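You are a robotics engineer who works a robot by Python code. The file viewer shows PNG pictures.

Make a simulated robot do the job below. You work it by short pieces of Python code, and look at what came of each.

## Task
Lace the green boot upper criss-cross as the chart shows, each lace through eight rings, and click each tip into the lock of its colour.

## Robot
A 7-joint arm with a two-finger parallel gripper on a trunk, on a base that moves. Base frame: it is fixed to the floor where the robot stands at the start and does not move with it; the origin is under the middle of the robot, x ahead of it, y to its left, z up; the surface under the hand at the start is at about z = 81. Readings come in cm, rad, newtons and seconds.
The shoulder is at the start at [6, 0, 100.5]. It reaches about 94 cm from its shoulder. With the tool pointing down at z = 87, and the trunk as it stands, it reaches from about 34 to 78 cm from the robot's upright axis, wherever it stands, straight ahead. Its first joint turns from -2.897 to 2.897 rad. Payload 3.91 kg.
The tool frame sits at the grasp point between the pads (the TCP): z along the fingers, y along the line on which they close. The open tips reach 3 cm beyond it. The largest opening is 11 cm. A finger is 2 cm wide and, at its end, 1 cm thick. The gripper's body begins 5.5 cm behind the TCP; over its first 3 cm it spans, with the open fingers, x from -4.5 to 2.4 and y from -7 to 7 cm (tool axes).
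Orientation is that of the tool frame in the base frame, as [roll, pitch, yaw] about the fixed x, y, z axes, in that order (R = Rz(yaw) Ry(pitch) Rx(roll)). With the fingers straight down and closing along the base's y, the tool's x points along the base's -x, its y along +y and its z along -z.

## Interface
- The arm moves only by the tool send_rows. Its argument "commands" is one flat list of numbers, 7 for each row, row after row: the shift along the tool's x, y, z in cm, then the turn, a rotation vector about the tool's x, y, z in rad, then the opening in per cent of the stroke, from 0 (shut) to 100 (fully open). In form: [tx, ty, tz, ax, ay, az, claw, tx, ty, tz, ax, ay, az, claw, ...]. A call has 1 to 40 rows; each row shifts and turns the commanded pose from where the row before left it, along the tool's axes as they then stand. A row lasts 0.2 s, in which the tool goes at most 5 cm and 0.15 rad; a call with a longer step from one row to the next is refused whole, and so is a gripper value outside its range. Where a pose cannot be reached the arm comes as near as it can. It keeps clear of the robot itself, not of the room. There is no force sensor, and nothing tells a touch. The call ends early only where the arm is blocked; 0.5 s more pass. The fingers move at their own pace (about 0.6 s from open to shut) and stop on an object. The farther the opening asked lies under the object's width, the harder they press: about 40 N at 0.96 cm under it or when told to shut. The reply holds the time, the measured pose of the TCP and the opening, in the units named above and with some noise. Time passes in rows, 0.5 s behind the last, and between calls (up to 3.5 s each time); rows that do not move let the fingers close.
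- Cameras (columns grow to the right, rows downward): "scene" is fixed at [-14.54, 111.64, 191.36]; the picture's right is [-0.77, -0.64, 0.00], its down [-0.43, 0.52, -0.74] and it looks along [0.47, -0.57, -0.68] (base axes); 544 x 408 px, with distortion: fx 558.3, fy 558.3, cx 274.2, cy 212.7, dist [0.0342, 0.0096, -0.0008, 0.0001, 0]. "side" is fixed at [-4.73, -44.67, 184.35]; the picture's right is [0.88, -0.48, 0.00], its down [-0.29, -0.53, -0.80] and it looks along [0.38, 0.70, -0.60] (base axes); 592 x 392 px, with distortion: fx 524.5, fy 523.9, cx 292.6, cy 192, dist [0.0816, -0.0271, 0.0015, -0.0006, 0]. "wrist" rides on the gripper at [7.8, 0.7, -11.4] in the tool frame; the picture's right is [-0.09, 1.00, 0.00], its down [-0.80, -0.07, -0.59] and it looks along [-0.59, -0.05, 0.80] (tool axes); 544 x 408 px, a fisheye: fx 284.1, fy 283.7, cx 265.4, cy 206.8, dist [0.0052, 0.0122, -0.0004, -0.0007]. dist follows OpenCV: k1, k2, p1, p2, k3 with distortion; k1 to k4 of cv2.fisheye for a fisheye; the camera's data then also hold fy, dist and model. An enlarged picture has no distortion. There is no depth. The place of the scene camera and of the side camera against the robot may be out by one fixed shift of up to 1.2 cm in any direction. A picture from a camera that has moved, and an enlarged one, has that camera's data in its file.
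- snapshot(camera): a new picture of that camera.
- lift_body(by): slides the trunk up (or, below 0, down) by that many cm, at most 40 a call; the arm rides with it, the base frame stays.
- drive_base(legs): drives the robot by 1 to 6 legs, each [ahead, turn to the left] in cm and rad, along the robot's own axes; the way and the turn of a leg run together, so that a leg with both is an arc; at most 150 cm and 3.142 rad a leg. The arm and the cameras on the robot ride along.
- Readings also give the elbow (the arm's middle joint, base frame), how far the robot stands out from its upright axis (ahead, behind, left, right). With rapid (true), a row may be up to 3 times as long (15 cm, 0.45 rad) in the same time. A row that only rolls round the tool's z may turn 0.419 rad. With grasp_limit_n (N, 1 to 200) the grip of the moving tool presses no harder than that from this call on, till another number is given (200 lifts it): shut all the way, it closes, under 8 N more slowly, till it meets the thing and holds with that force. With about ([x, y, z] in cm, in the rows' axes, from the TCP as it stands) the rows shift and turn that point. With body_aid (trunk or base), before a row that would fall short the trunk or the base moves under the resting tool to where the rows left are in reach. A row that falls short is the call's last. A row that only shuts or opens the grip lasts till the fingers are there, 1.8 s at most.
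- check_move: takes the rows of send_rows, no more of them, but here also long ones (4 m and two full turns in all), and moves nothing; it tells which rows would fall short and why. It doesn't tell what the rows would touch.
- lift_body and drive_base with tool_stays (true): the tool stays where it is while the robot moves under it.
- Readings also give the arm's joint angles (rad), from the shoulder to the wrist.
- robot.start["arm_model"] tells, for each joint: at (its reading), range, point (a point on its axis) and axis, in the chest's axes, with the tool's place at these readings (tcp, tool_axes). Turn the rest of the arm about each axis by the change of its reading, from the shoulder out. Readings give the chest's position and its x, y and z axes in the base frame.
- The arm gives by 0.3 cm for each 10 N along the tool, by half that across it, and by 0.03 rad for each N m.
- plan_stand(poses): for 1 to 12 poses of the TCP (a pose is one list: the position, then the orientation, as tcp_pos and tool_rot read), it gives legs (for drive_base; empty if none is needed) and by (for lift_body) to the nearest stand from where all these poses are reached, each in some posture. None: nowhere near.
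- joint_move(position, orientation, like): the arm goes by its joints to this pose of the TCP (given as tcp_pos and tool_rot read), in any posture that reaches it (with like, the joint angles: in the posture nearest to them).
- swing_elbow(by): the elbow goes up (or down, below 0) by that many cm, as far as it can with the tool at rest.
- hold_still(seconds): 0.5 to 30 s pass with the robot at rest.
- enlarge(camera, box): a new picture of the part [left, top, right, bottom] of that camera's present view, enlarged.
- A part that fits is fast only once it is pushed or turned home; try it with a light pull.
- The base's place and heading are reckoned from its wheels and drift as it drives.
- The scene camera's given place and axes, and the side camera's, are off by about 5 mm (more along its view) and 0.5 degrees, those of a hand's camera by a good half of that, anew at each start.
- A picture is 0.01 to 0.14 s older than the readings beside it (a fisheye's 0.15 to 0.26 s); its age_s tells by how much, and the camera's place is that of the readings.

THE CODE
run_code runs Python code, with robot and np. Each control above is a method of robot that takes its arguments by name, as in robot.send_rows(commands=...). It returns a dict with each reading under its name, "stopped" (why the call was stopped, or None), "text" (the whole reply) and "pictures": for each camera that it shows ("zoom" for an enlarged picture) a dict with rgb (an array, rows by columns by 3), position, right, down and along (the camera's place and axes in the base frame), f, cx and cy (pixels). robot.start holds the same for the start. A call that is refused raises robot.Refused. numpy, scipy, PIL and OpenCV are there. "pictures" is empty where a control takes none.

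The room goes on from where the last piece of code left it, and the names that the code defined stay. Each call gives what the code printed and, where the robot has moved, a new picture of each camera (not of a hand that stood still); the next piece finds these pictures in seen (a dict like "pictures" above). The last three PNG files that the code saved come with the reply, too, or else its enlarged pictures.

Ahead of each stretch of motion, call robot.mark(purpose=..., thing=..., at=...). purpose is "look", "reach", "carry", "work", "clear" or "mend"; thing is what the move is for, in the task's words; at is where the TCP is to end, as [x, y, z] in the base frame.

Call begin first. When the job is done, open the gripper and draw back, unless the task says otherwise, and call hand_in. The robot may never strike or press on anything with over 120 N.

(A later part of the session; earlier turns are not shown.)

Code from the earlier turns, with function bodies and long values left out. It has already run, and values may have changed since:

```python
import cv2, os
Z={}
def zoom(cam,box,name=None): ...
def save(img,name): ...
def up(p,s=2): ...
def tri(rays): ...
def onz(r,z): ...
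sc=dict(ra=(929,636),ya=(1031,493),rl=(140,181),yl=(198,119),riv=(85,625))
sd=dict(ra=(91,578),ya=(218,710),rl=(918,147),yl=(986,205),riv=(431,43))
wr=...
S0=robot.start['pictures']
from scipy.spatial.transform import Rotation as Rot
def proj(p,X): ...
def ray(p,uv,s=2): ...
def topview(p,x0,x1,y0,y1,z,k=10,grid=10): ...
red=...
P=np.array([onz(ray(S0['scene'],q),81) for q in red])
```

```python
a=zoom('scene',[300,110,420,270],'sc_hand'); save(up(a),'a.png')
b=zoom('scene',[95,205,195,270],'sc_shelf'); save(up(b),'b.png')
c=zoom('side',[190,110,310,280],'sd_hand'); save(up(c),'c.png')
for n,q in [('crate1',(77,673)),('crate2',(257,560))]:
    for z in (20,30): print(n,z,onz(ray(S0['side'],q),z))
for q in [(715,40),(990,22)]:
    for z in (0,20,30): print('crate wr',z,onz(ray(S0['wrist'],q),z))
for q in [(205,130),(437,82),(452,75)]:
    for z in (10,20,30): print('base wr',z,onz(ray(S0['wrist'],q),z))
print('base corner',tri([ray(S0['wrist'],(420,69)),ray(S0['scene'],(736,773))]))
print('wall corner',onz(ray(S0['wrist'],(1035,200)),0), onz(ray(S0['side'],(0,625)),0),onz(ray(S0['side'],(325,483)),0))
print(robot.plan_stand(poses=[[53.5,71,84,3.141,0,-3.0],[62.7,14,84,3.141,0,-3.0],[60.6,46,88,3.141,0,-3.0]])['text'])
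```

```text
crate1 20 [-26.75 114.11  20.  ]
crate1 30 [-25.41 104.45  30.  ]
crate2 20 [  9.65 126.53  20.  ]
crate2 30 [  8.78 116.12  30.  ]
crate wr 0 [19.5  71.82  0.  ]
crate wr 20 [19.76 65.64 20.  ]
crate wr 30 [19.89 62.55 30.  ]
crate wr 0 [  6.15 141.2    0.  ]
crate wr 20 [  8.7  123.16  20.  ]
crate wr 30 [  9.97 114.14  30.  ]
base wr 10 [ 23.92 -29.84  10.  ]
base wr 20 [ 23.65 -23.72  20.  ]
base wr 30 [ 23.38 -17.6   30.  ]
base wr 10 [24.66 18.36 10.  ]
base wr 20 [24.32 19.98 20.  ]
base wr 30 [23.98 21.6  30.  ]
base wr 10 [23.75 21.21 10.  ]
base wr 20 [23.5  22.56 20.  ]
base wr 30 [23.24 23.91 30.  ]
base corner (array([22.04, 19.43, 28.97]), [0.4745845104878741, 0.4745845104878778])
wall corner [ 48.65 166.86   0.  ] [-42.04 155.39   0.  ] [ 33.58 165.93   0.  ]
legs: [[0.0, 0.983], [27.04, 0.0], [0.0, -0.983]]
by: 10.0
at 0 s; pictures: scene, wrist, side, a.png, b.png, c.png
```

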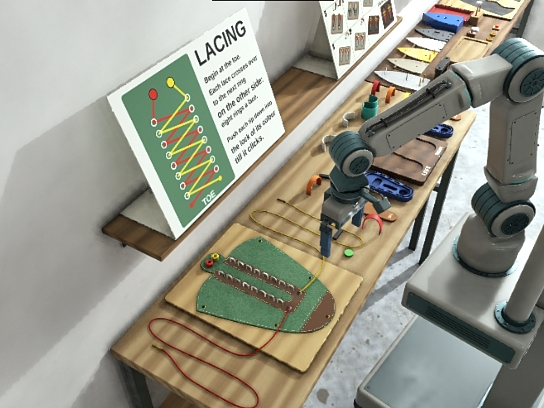

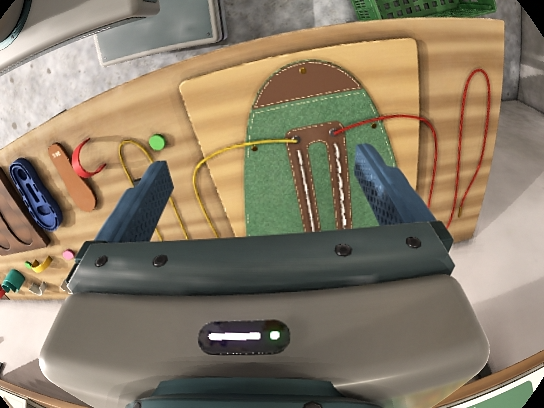

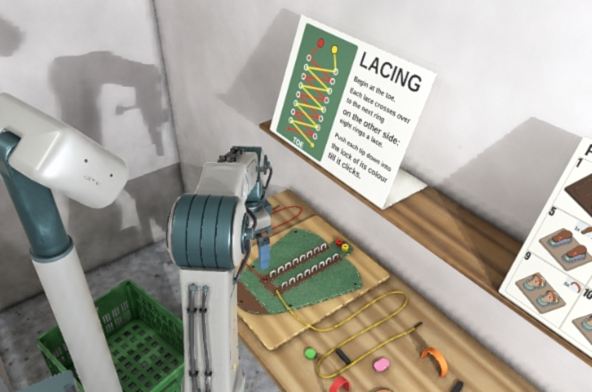

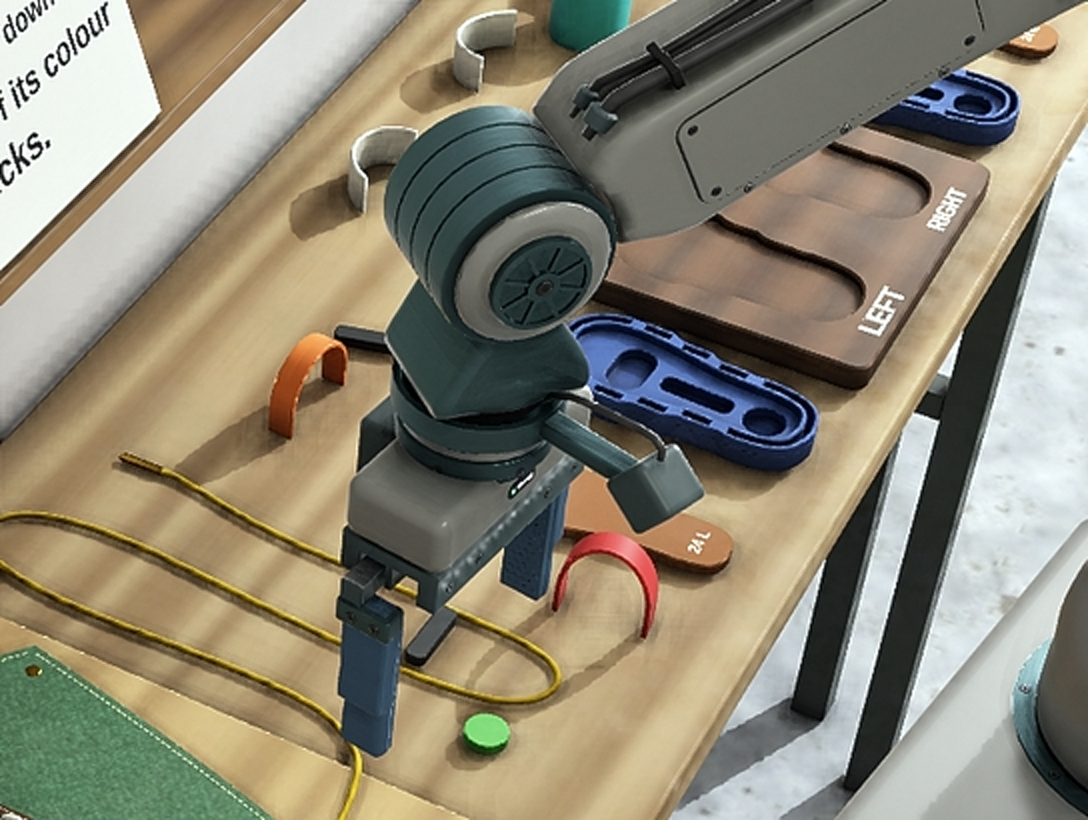

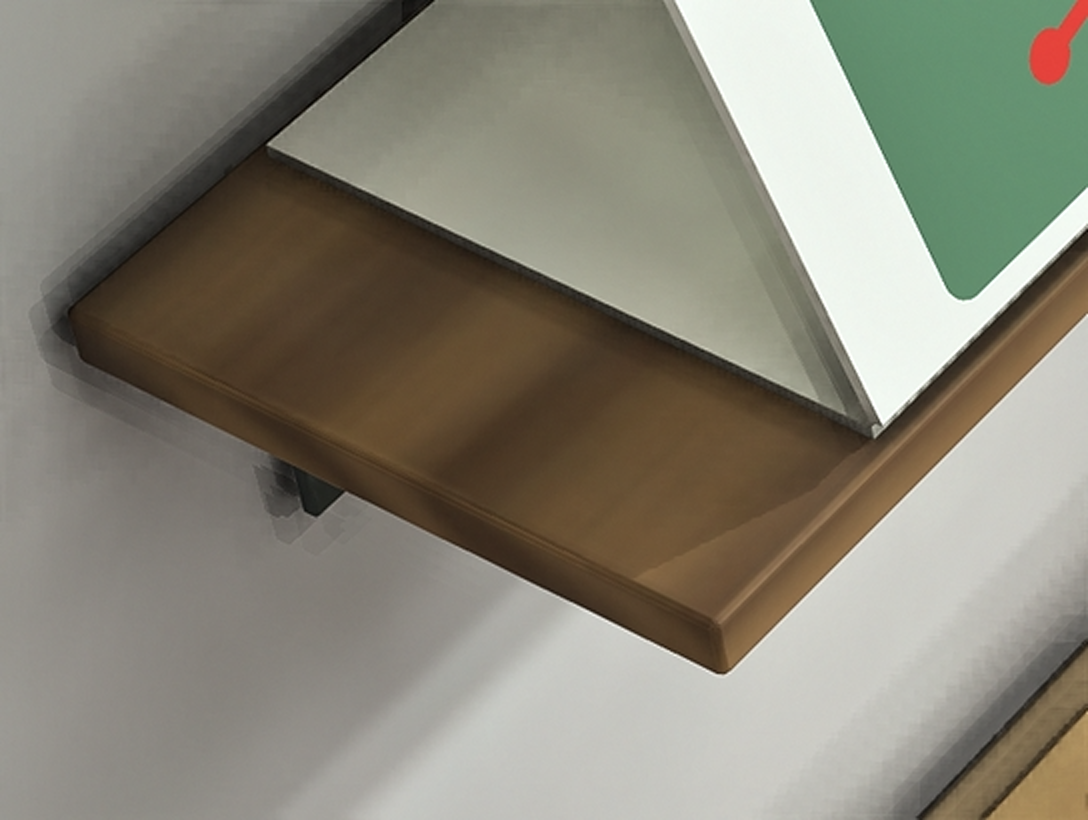

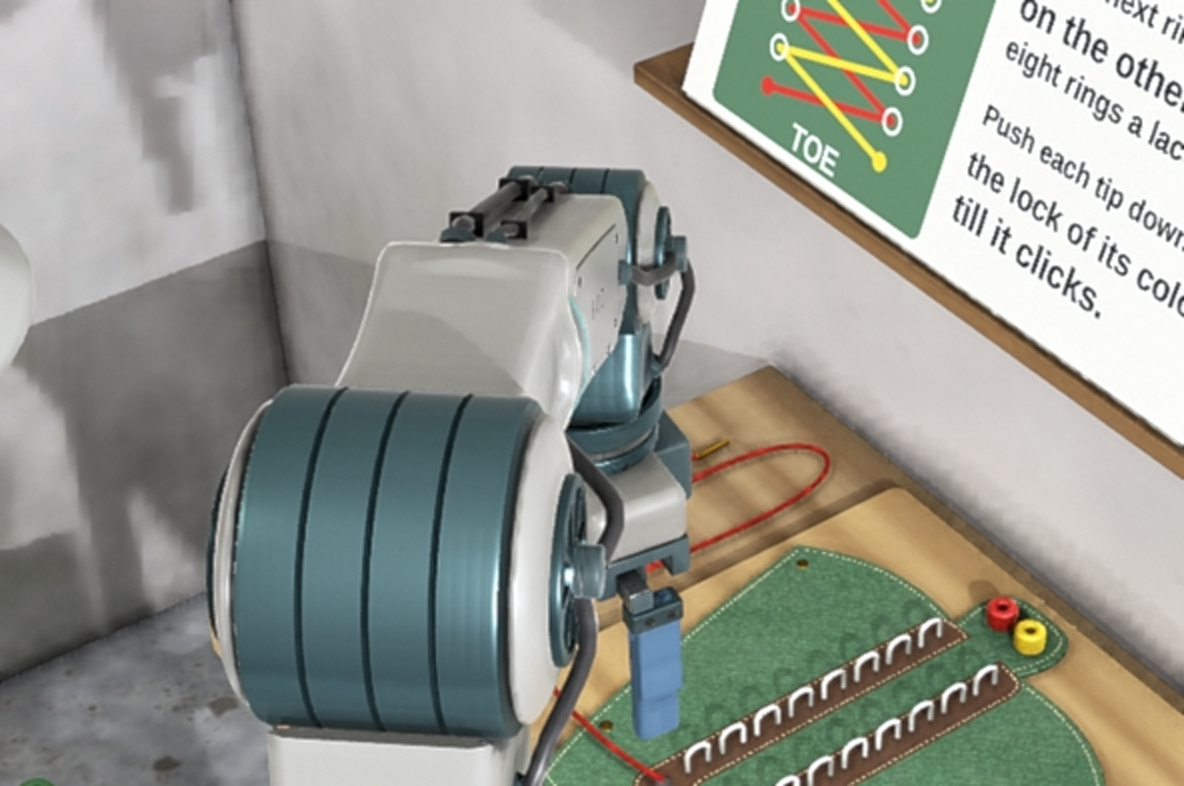

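```python
a=zoom('wrist',[300,0,544,90],'wr_crate'); save(up(a),'a.png')
b=zoom('side',[0,260,220,392],'sd_crate'); save(up(b),'b.png')
c=zoom('scene',[280,200,544,408],'sc_base'); save(up(c),'c.png')
for z in (15,25,40): print(z,onz(ray(S0['scene'],(335,795)),z),onz(ray(S0['scene'],(385,810)),z))
```

```text
15 [76.33 58.92 15.  ] [67.74 55.44 15.  ]
25 [71.18 61.91 25.  ] [63.07 58.63 25.  ]
40 [63.45 66.39 40.  ] [56.07 63.41 40.  ]
at 0 s; pictures: a.png, b.png, c.png
```

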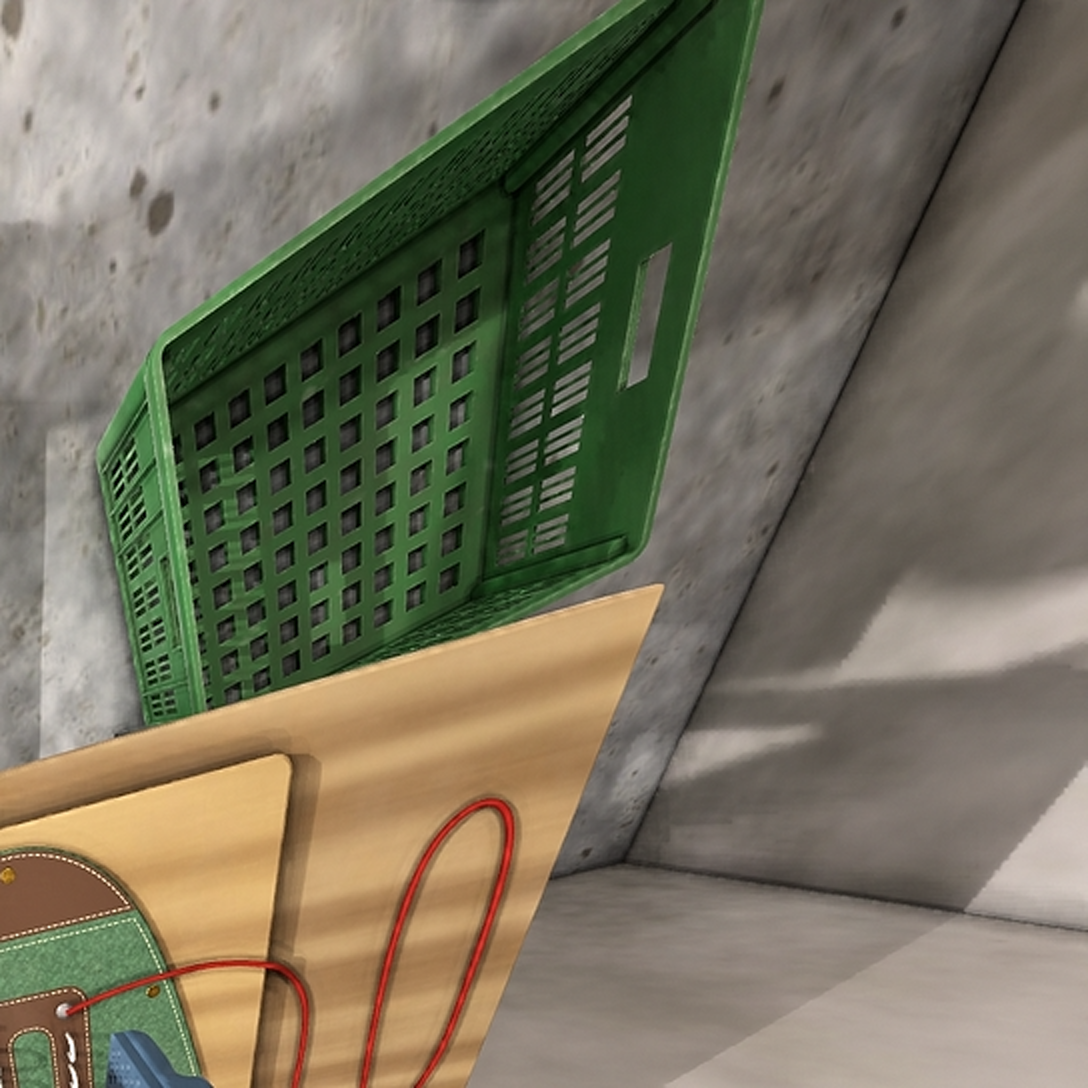

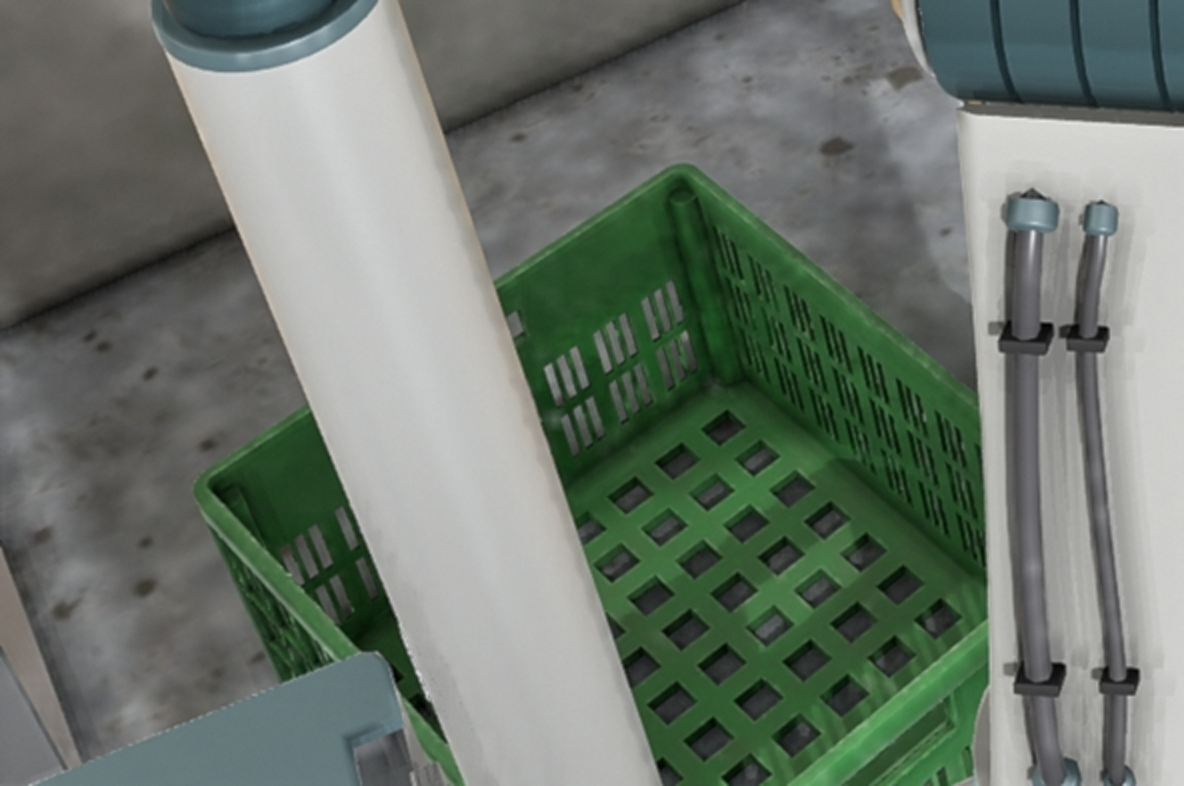

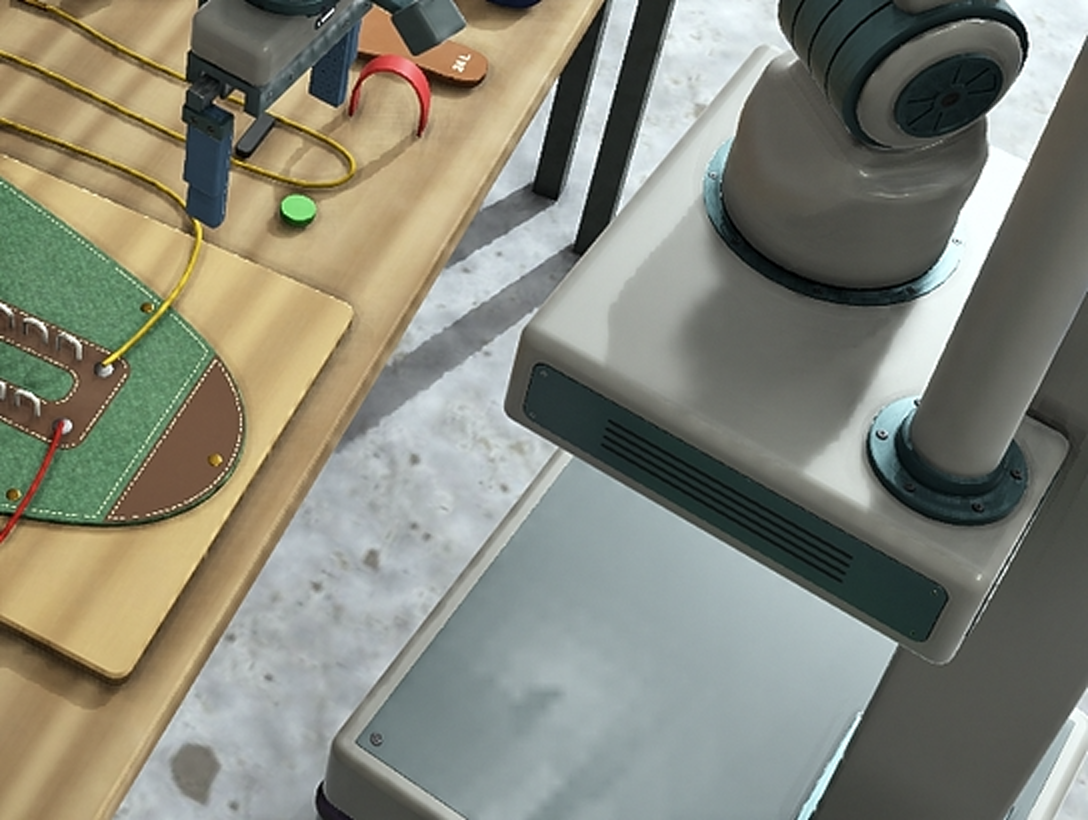

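```python
x,e=tri([ray(Z['wr_crate'],(642,556)),ray(Z['sd_crate'],(685,165))]); print(x,e)
for q in [(155,340),(195,700)]: print('rim',onz(ray(Z['wr_crate'],q),x[2]))
for q in [(98,452),(143,722),(117,735)]: print('foot',onz(ray(Z['wr_crate'],q),0))
print('table corner',onz(ray(Z['wr_crate'],(662,586)),80.5))
for q in [(525,328),(765,45),(985,585),(1068,432),(945,462)]: print('platform',onz(ray(Z['sc_base'],q),84))
print('head',[onz(ray(S0['side'],q),150) for q in [(250,350),(200,410),(10,190)]])
AM=robot.start['arm_model']
q0=np.array(AM['at']); QR=np.array(AM['range']); PT=np.array(AM['point']); AX=np.array(AM['axis']); AX/=np.linalg.norm(AX,axis=1)[:,None]
TCP0=np.array(AM['tcp']); R0=np.array(AM['tool_axes']).T
def fk(q):
    R=np.eye(3); t=np.zeros(3); pts=[]; axs=[]
    for i in range(7):
        p=R@PT[i]+t; a=R@AX[i]; pts.append(p); axs.append(a)
        Ri=Rot.from_rotvec(a*(q[i]-q0[i])).as_matrix(); R=Ri@R; t=Ri@(t-p)+p
    return R@TCP0+t,R@R0,np.array(pts),np.array(axs)
p,R,pts,axs=fk(np.zeros(7)); print(p,R,pts,axs,sep='\n')
```

```text
[  9.51 117.92  27.63] [0.5907909382661141, 0.5907909382660774]
rim [-9.63 60.25 27.63]
rim [18.01 69.51 27.63]
foot [-10.63  61.5    0.  ]
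foot [19.2  71.81  0.  ]
foot [20.56 67.64  0.  ]
table corner [17.55 70.55 80.5 ]
platform [17.82 20.62 84.  ]
platform [ 17.78 -13.78  84.  ]
platform [-11.92  20.73  84.  ]
platform [-11.65   6.93  84.  ]
platform [-6.78 13.83 84.  ]
head [array([  2.14,   7.46, 150.  ]), array([ -1.52,   3.22, 150.  ]), array([ -7.3 ,  34.98, 150.  ])]
[ 6.01 -0.03 93.51]
[[ 1. -0. -0.]
 [ 0.  1. -0.]
 [ 0.  0.  1.]]
[[  6.    -0.02 -15.99]
 [  6.    -0.02   0.01]
 [  6.    -0.02  11.41]
 [  9.78  -0.03  38.01]
 [  6.    -0.03  49.21]
 [  6.01  -0.03  73.01]
 [  6.01  -0.03  80.01]]
[[ 0.  0. -1.]
 [-0.  1.  0.]
 [ 0. -0.  1.]
 [-0.  1.  0.]
 [ 0. -0.  1.]
 [-0.  1.  0.]
 [-0. -0.  1.]]
at 0 s; pictures: none, as the robot has not moved
```

```python
robot.mark(purpose='reach',thing='red lace tip',at=[10.3,65.8,105.6])
r=robot.drive_base(legs=[[0,1.62],[22,0],[0,-1.18]])
print(r['text'])
```

```text
t: 8.4
tcp_pos: [11.77, 65.97, 105.57]
tool_rot: [-3.141, 0.001, -2.715]
width: 11.01
joint angles: [-0.881, 0.126, 0.124, 1.888, -0.016, 1.127, 1.011]
elbow: [7.49, 32.82, 137.83]
trunk travel left (down, up): [-45.0, 16.0]
robot x, y, heading: [-0.08, 22.02, 0.426]
stands out: [34.2, 25.6, 42.0, 25.8]
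chest position: [0.1, 22.2, 100.48]
chest axes: [[0.9102, 0.4142, 0.0001], [-0.4142, 0.9102, -0.0001], [-0.0001, 0.0001, 1.0]]
at 8 s; pictures: scene, wrist, side
```

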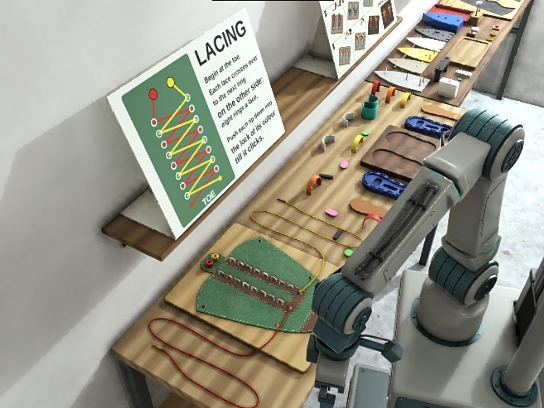

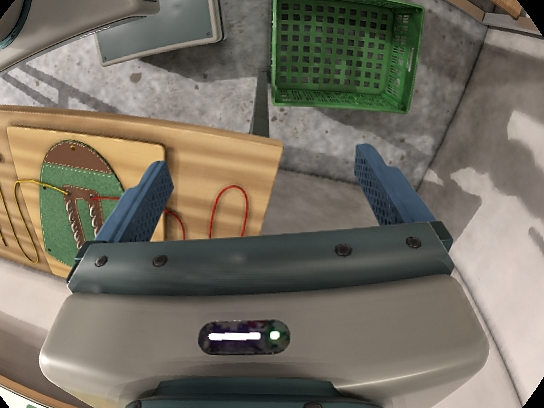

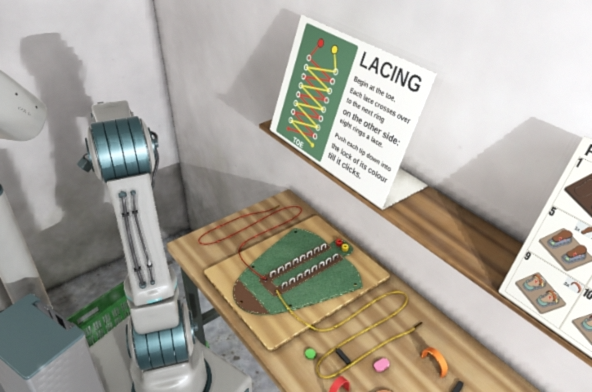

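```python
LAST=r; S1=r['pictures']; R1=r
s=robot.snapshot(camera='wrist'); print(s['text'][:400], s.keys())
a=zoom('wrist',[30,130,150,260],'w1_boot'); save(up(a),'a.png')
b=zoom('wrist',[130,120,420,260],'w1_fing'); save(up(b),'b.png')
c=zoom('side',[195,195,385,345],'sd_all'); save(up(c),'c.png')
```

```text
taken dict_keys(['stopped', 'text', 'taken', 'pictures'])
at 8 s; pictures: a.png, b.png, c.png
```

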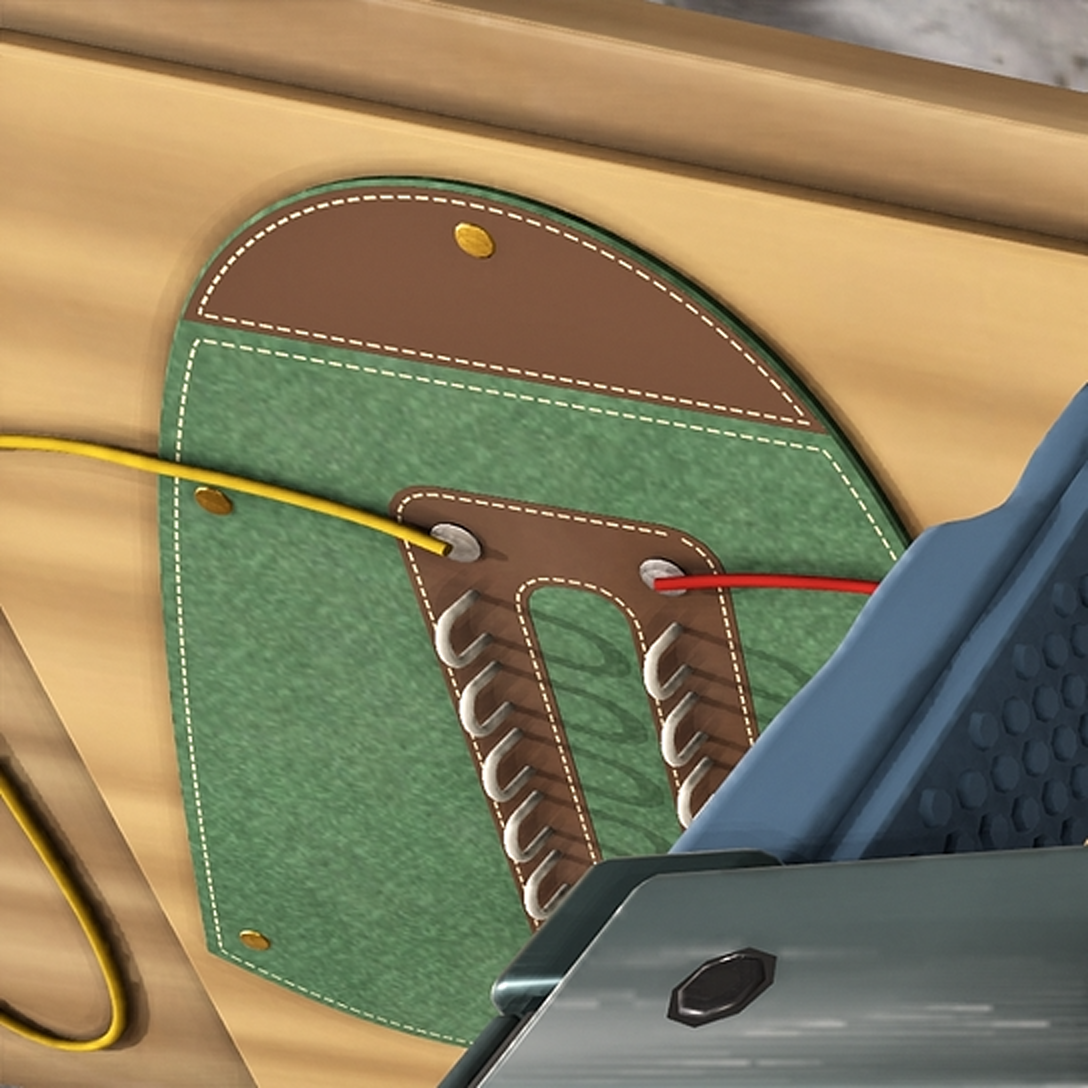

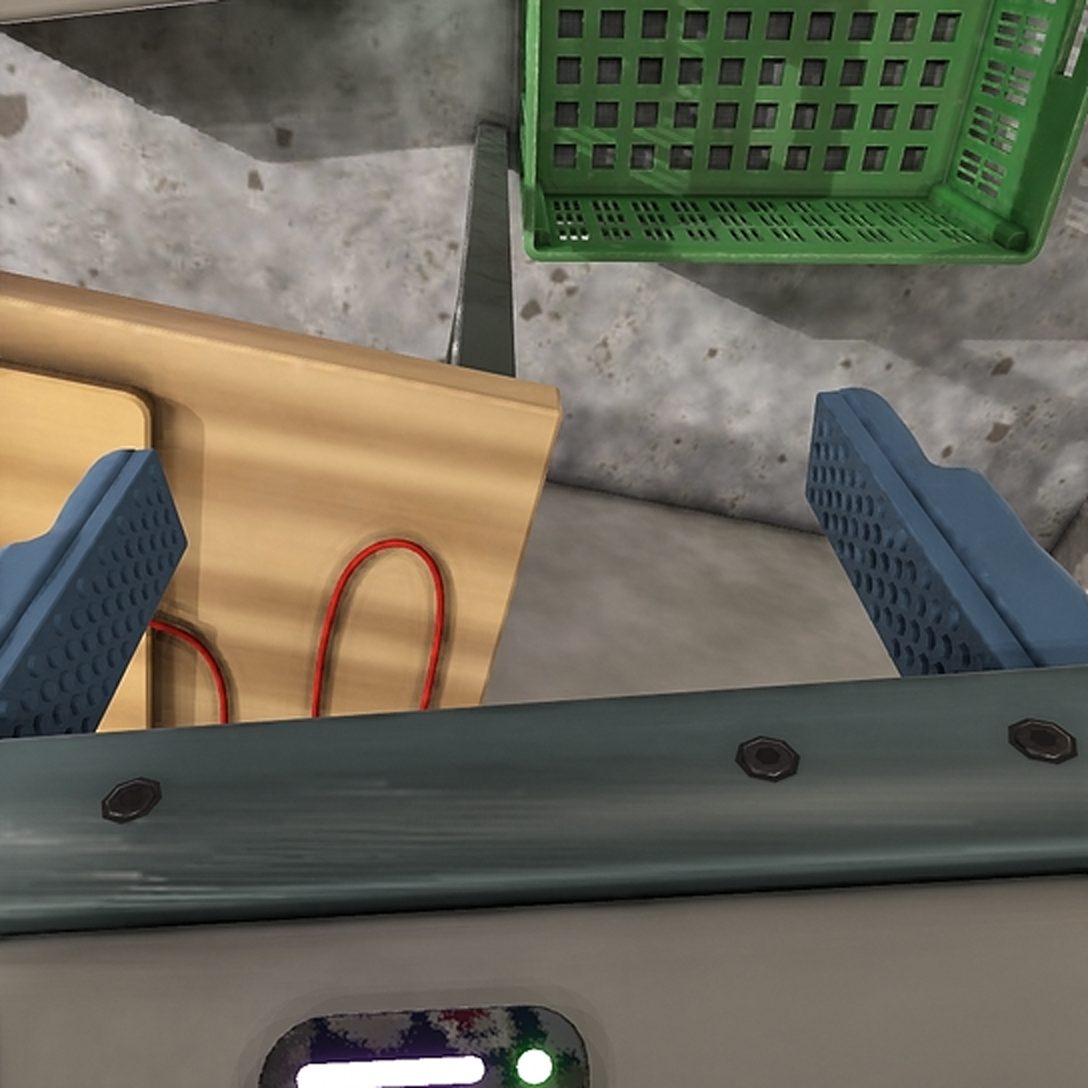

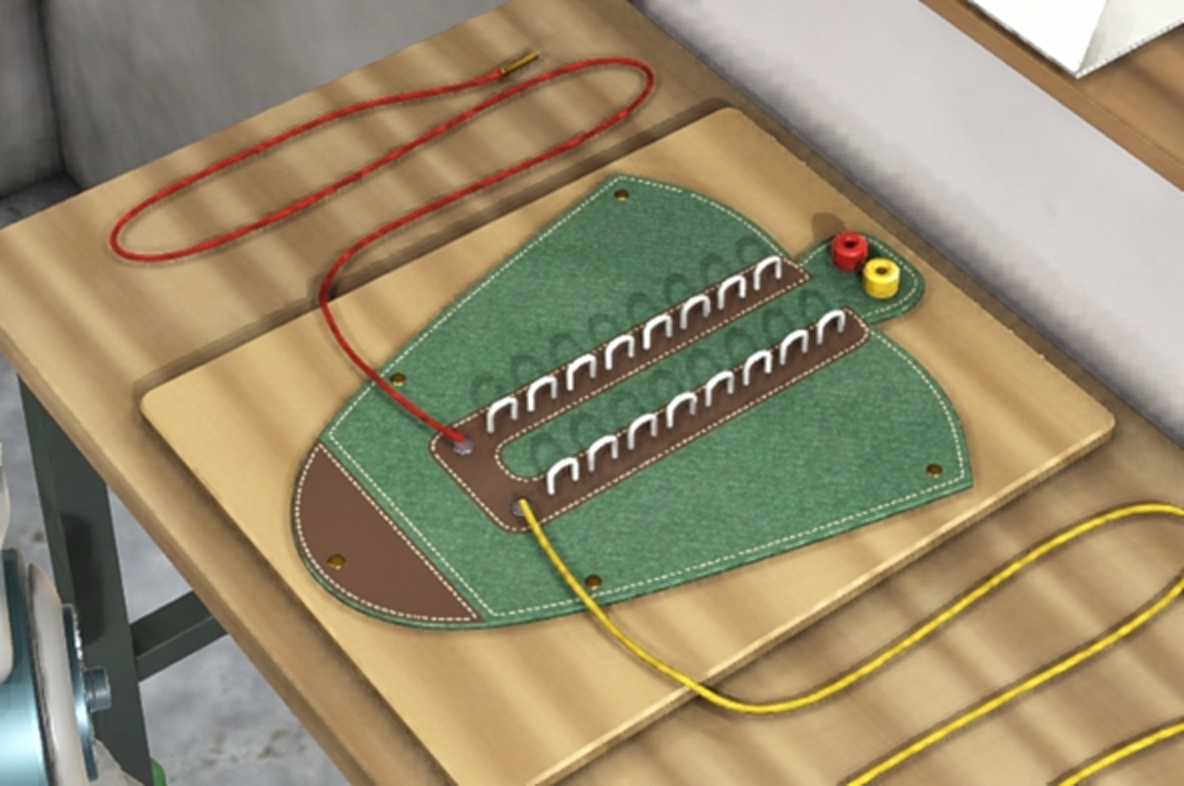

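```python
from scipy.spatial.transform import Slerp
from scipy.interpolate import PchipInterpolator, CubicSpline
from scipy.optimize import least_squares
def rpy2R(a): return Rot.from_euler('xyz',a).as_matrix()
def pose(r=None):
    r=r or LAST; return np.array(r['tcp_pos'],float),rpy2R(r['tool_rot'])
def camR(p): return np.stack([p['right'],p['down'],p['along']],1)
for rr in (robot.start,R1):
    P,R=pose(rr); w=rr['pictures']['wrist']; print(np.round(R.T@(w['position']-P),3).tolist(),np.round(R.T@camR(w),4).tolist())
P,R=pose(R1)
for X,q in [((1,-5.5,3),(153,449)),((-1,-5.5,3),(186,543)),((1,5.5,3),(818,392)),((-1,5.5,3),(806,492))]:
    o,d=ray(Z['w1_fing'],q); o=R.T@(o-P); d=R.T@d
    print(X,proj(Z['w1_fing'],P+R@np.array(X))*2+.5,q,o+d*(3-o[2])/d[2])
print({k:v for k,v in Z['w1_fing'].items() if k!='rgb'}, S1['wrist']['position'], s['pictures']['wrist']['position'])
def chest(r=None):
    r=r or LAST; return np.array(r['chest position']),np.array(r['chest axes']).T
C,Rc=chest(); p,Rr,pts,axs=fk(np.array(R1['joint angles'])); print(C+Rc@p,R1['tcp_pos'],C+Rc@pts[3],R1['elbow'],C+Rc@pts[1])
print(robot.check_move(commands=[0,0,1,0,0,0,100])['text'])
```

```text
[7.8, 0.761, -11.36] [[-0.0892, -0.8011, -0.592], [0.996, -0.0709, -0.0539], [0.0012, -0.5944, 0.8042]]
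Traceback (most recent call last):
  File "code13", line 9, in <module>
    P,R=pose(rr); w=rr['pictures']['wrist']; print(np.round(R.T@(w['position']-P),3).tolist(),np.round(R.T@camR(w),4).tolist())
                    ~~~~~~~~~~~~~~^^^^^^^^^
KeyError: 'wrist'
at 8 s; pictures: none, as the robot has not moved
```

```python
print(R1['pictures'].keys(), seen.keys())
P,R=pose(R1); w=s['pictures']['wrist']; print(np.round(R.T@(w['position']-P),3).tolist(),np.round(R.T@camR(w),4).tolist())
for X,q in [((1,-5.5,3),(153,449)),((-1,-5.5,3),(186,543)),((1,5.5,3),(818,392)),((-1,5.5,3),(806,492))]:
    o,d=ray(Z['w1_fing'],q); o=R.T@(o-P); d=R.T@d
    print(X,proj(Z['w1_fing'],P+R@np.array(X))*2+.5,q,o+d*(3-o[2])/d[2])
print({k:v for k,v in Z['w1_fing'].items() if k!='rgb'})
for i in range(4):
    w=robot.snapshot(camera='wrist')['pictures']['wrist']; print(w['position'].tolist(),w['along'].tolist(),w['right'].tolist())
def chest(r=None):
    r=r or LAST; return np.array(r['chest position']),np.array(r['chest axes']).T
C,Rc=chest(); p,Rr,pts,axs=fk(np.array(R1['joint angles'])); print(C+Rc@p,R1['tcp_pos'],C+Rc@pts[3],R1['elbow'],C+Rc@pts[1])
print(robot.check_move(commands=[0,0,1,0,0,0,100])['text'])
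```

```text
dict_keys([]) dict_keys(['scene', 'wrist', 'side'])
[7.721, 0.696, -11.458] [[-0.087, -0.8025, -0.5901], [0.9962, -0.0701, -0.0515], [-0.0001, -0.5925, 0.8056]]
(1, -5.5, 3) [171.59 448.67] (153, 449) [ 1.02 -5.82  3.  ]
(-1, -5.5, 3) [203.87 547.91] (186, 543) [-0.87 -5.79  3.  ]
(1, 5.5, 3) [829.33 395.58] (818, 392) [1.08 5.31 3.  ]
(-1, 5.5, 3) [815.8 502. ] (806, 492) [-0.78  5.31  3.  ]
{'position': array([  4.44,  63.41, 117.02]), 'right': array([-0.33,  0.94, -0.  ]), 'down': array([0.76, 0.27, 0.59]), 'along': array([ 0.56,  0.2 , -0.81]), 'f': 469.7, 'cx': 250.3, 'cy': 304.8, 'age_s': 0.222}
[4.44, 63.41, 117.02] [0.5595, 0.1972, -0.805] [-0.333, 0.9429, -0.0004]
[4.44, 63.41, 117.02] [0.5595, 0.1972, -0.805] [-0.333, 0.9429, -0.0004]
[4.44, 63.41, 117.02] [0.5595, 0.1972, -0.805] [-0.333, 0.9429, -0.0004]
[4.44, 63.41, 117.02] [0.5595, 0.1972, -0.805] [-0.333, 0.9429, -0.0004]
[ 11.75  65.99 105.65] [11.77, 65.97, 105.57] [  7.32  32.99 137.72] [7.49, 32.82, 137.83] [  5.57  24.67 100.49]
every row is in reach
at 8 s; pictures: scene, wrist, side
```

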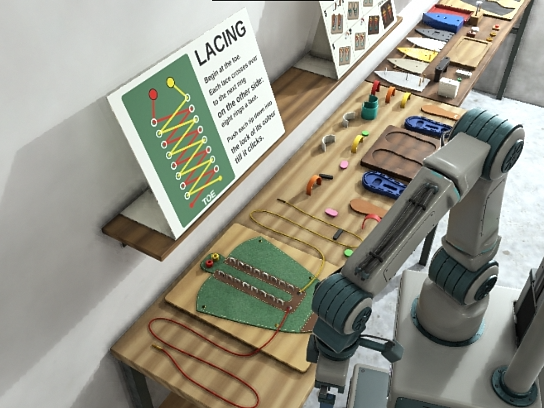

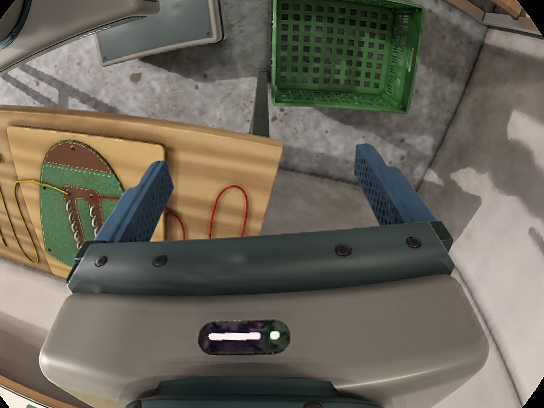

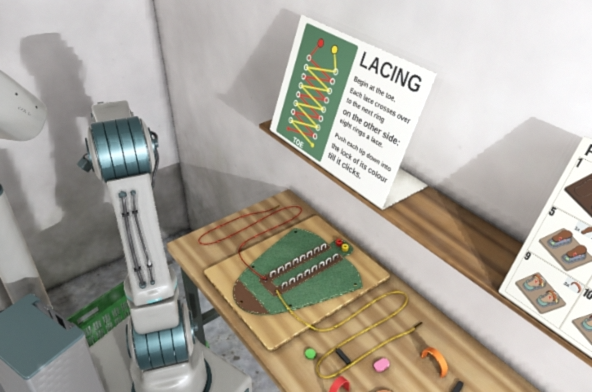

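```python
TH=np.radians(8.45); O=np.array([39.0,42.15,82.2])
def Rz(a): return Rot.from_euler('z',a).as_matrix()
def Rx(a): return Rot.from_euler('x',a).as_matrix()
def Ry(a): return Rot.from_euler('y',a).as_matrix()
RD=np.diag([-1.,1,-1])
def W(u,v=None,w=None):
    p=np.array(u,float) if v is None else np.array([u,v,w],float)
    return O+p@Rz(TH).T
def B(X): return (np.asarray(X,float)-O)@Rz(TH)
def ori(h,pitch=0,roll=0):
    # aglet (-x tool) heading h (deg, boot frame), pitch up, roll about the aglet
    return Rz(TH+np.radians(h))@Ry(-np.radians(pitch))@Rx(np.radians(roll))@RD
def ik(P,R,q,C,Rc,it=60):
    q=q.copy(); Pl=Rc.T@(P-C); Rl=Rc.T@R
    for _ in range(it):
        p,Rr,pts,axs=fk(q); e=np.r_[(Pl-p)/20,Rot.from_matrix(Rl@Rr.T).as_rotvec()]
        J=np.vstack([np.cross(axs,p-pts).T/20,axs.T]); Ji=J.T@np.linalg.inv(J@J.T+1e-4*np.eye(6))
        n=np.zeros(7); n[2]=-0.3*q[2]; dq=Ji@e+(np.eye(7)-Ji@J)@n
        m=np.abs(dq).max(); q=np.clip(q+dq*min(1,0.3/max(m,1e-9)),QR[:,0],QR[:,1])
        if m<2e-3: break
    p,Rr,pts,axs=fk(q); return q,np.linalg.norm(Pl-p)+20*np.linalg.norm(Rot.from_matrix(Rl@Rr.T).as_rotvec())
SH=dict(u=12.4,w0=30.0,w1=31.6,v1=26.2,wall=27.5)
def body_pts(q,C,Rc):
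    p,Rr,pts,axs=fk(q); out=[]
    wr=pts[5]; a6=axs[5]; a5=axs[4]; b=np.cross(a6,a5); an=np.linspace(0,2*np.pi,24,endpoint=False)
    for s_ in (-3.2,3.2): out+= [wr+a6*s_+4.1*(np.cos(t)*a5+np.sin(t)*b) for t in an]
    for s_ in (-5.5,5.5): out+= [wr+a6*s_]
    for l in np.arange(4,36,1.5):
        out+=[wr-a5*l+a6*i*3.6+b*j*3.8 for i in(-1,1) for j in(-1,1)]+[wr-a5*l+b*j*5.0 for j in (-1,1) if l>6]
    for X in [(x,y,z) for x in(-4.5,2.4) for y in(-7,7) for z in(-5.5,-12)]+[(x,y,z) for x in(7,10.8) for y in(-1,2.5) for z in(-10.5,-14)]: out.append(p+Rr@np.array(X))
    return np.array(out)@Rc.T+C
def shelf_clear(q,C,Rc):
    b=B(body_pts(q,C,Rc))
    du=np.maximum(SH['u']-b[:,0],0); dv=np.maximum(b[:,1]-SH['v1'],0); dw=np.maximum(SH['w0']-b[:,2],0)
    du=du+np.maximum(b[:,2]-SH['w1'],0)*0.3*(du>0)
    d=np.sqrt(du**2+dv**2+dw**2)
    return d.min(),(SH['wall']-b[:,0]).min()
print(B([47.59,69.59,113.66]),B([48.62,65,114.14]),B([54.73,23.36,114.22]))
print('shelf back',B(onz(ray(Z['sc_shelf'],(70,312)),113.7)),'front',B(onz(ray(Z['sc_shelf'],(722,625)),113.7)))
for w in (112,112.3): print('front low',B(onz(ray(Z['sc_shelf'],(724,673)),w)))
zz=zoom('side',[240,195,300,235],'sd_red'); save(up(zz),'a.png')
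C,Rc=chest(); qn=np.array(LAST['joint angles'])
for dz in (-15,-20,-25,-30):
    for X in ([51.7,70.6,84.2],[51.7,70.6,86],[61,14,84.2]):
        C2=C+[0,0,dz]; q,e=ik(np.array(X),ori(2),qn,C2,Rc); print(dz,X,q,round(e,2),np.round(shelf_clear(q,C2,Rc),1))
```

```text
[12.53 25.88 31.46] [12.87 21.19 31.94] [ 12.8  -20.9   32.02]
shelf back [27.8  25.96 31.5 ] front [12.65 25.88 31.5 ]
front low [13.1  25.64 29.8 ]
front low [12.89 25.84 30.1 ]
-15 [51.7, 70.6, 84.2] [-0.36  0.81 -0.01  0.99  0.01  1.34  0.6 ] 0.0 [1.1 5.6]
-15 [51.7, 70.6, 86] [-0.36  0.8  -0.01  0.95  0.01  1.39  0.6 ] 0.0 [0.4 5.6]
-15 [61, 14, 84.2] [ 0.61  0.55 -0.01  1.45  0.01  1.14 -0.38] 0.0 [0. 5.]
-20 [51.7, 70.6, 84.2] [-0.36  0.8  -0.01  0.87  0.01  1.48  0.6 ] 0.0 [2.1 5.6]
-20 [51.7, 70.6, 86] [-0.36  0.8  -0.01  0.81  0.01  1.53  0.6 ] 0.0 [1.2 5.6]
-20 [61, 14, 84.2] [ 0.61  0.51 -0.01  1.37  0.    1.26 -0.38] 0.0 [0.6 4.9]
-25 [51.7, 70.6, 84.2] [-0.36  0.82 -0.01  0.68  0.01  1.64  0.6 ] 0.0 [3.4 5.6]
-25 [51.7, 70.6, 86] [-0.36  0.85 -0.01  0.58  0.01  1.71  0.6 ] 0.0 [1.6 5.6]
-25 [61, 14, 84.2] [ 0.61  0.49 -0.01  1.25  0.    1.39 -0.38] 0.0 [1.4 5. ]
-30 [51.7, 70.6, 84.2] [-0.36  0.91  0.    0.37 -0.    1.86  0.6 ] 0.39 [3.6 5.8]
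-30 [51.7, 70.6, 86] [-0.36  0.98 -0.    0.17  0.    1.99  0.6 ] 1.01 [2.1 6.3]
-30 [61, 14, 84.2] [ 0.61  0.49 -0.01  1.11  0.    1.54 -0.37] 0.0 [2.6 4.9]
at 8 s; pictures: a.png
```

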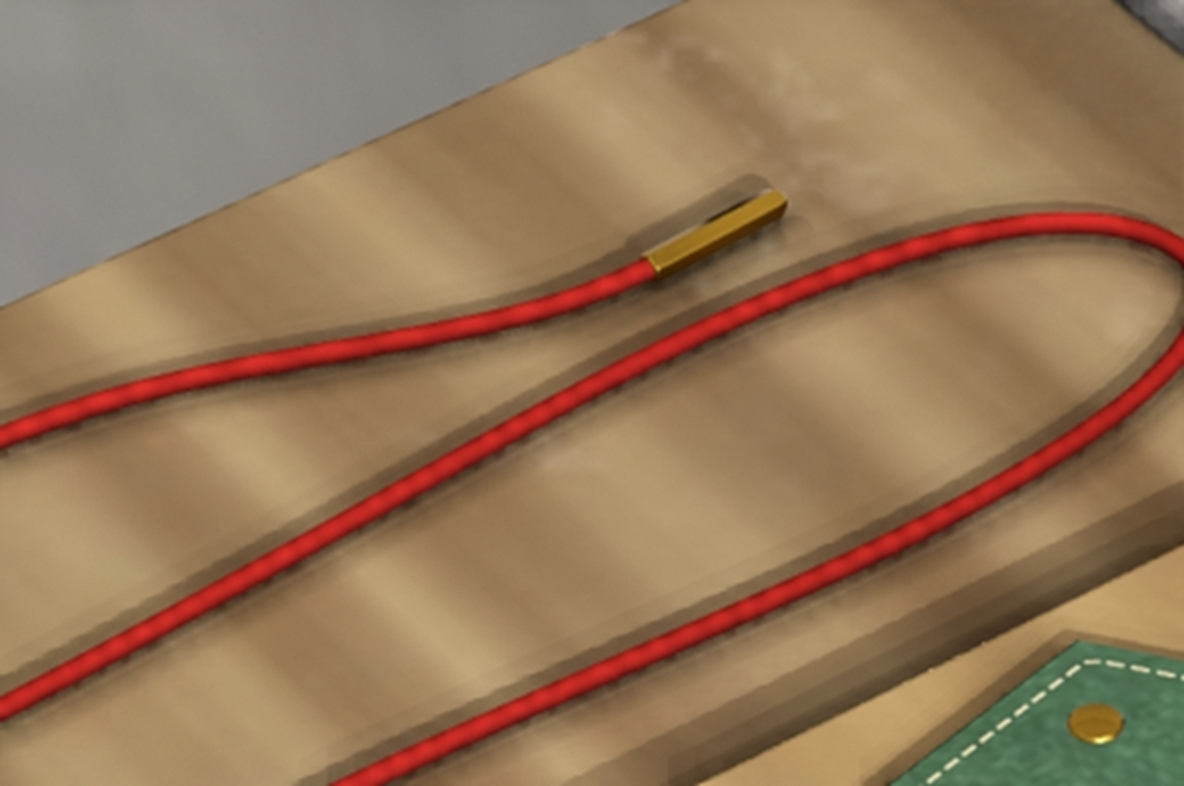

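```python
def onu(r,u):
    o,d=r; ob=B(o); db=d@Rz(TH); return ob+db*(u-ob[0])/db[0]
for q in [(300,505),(293,468),(315,517),(345,492)]: print(q,onu(ray(Z['sc_shelf'],q),27.8),onu(ray(Z['sc_shelf'],q),27.4))
a=zoom('scene',[105,225,150,260]); save(up(a),'a.png')
b=zoom('wrist',[0,270,140,408]); save(up(b),'b.png')
c=zoom('scene',[280,0,440,110]); save(up(c),'c.png')
for k,(qa,qb) in dict(nose=((262,324),(782,201)),rear=((416,394),(653,266))).items():
    x,e=tri([ray(Z['sc_red'],qa),ray(Z['sd_red'],qb)]); print(k,x,B(x),e)
```

```text
(300, 505) [27.8  22.12 23.04] [27.4  22.43 23.53]
(293, 468) [27.8  22.06 24.02] [27.4  22.37 24.5 ]
(315, 517) [27.8  21.85 22.46] [27.4  22.16 22.95]
(345, 492) [27.8  21.   22.41] [27.4  21.31 22.9 ]
nose [54.6  71.99 81.11] [19.82 27.23 -1.09] [0.2411983222222674, 0.24119832222228416]
rear [51.92 71.38 81.19] [17.08 27.02 -1.01] [0.2031510551076398, 0.203151055107639]
at 8 s; pictures: a.png, b.png, c.png
```

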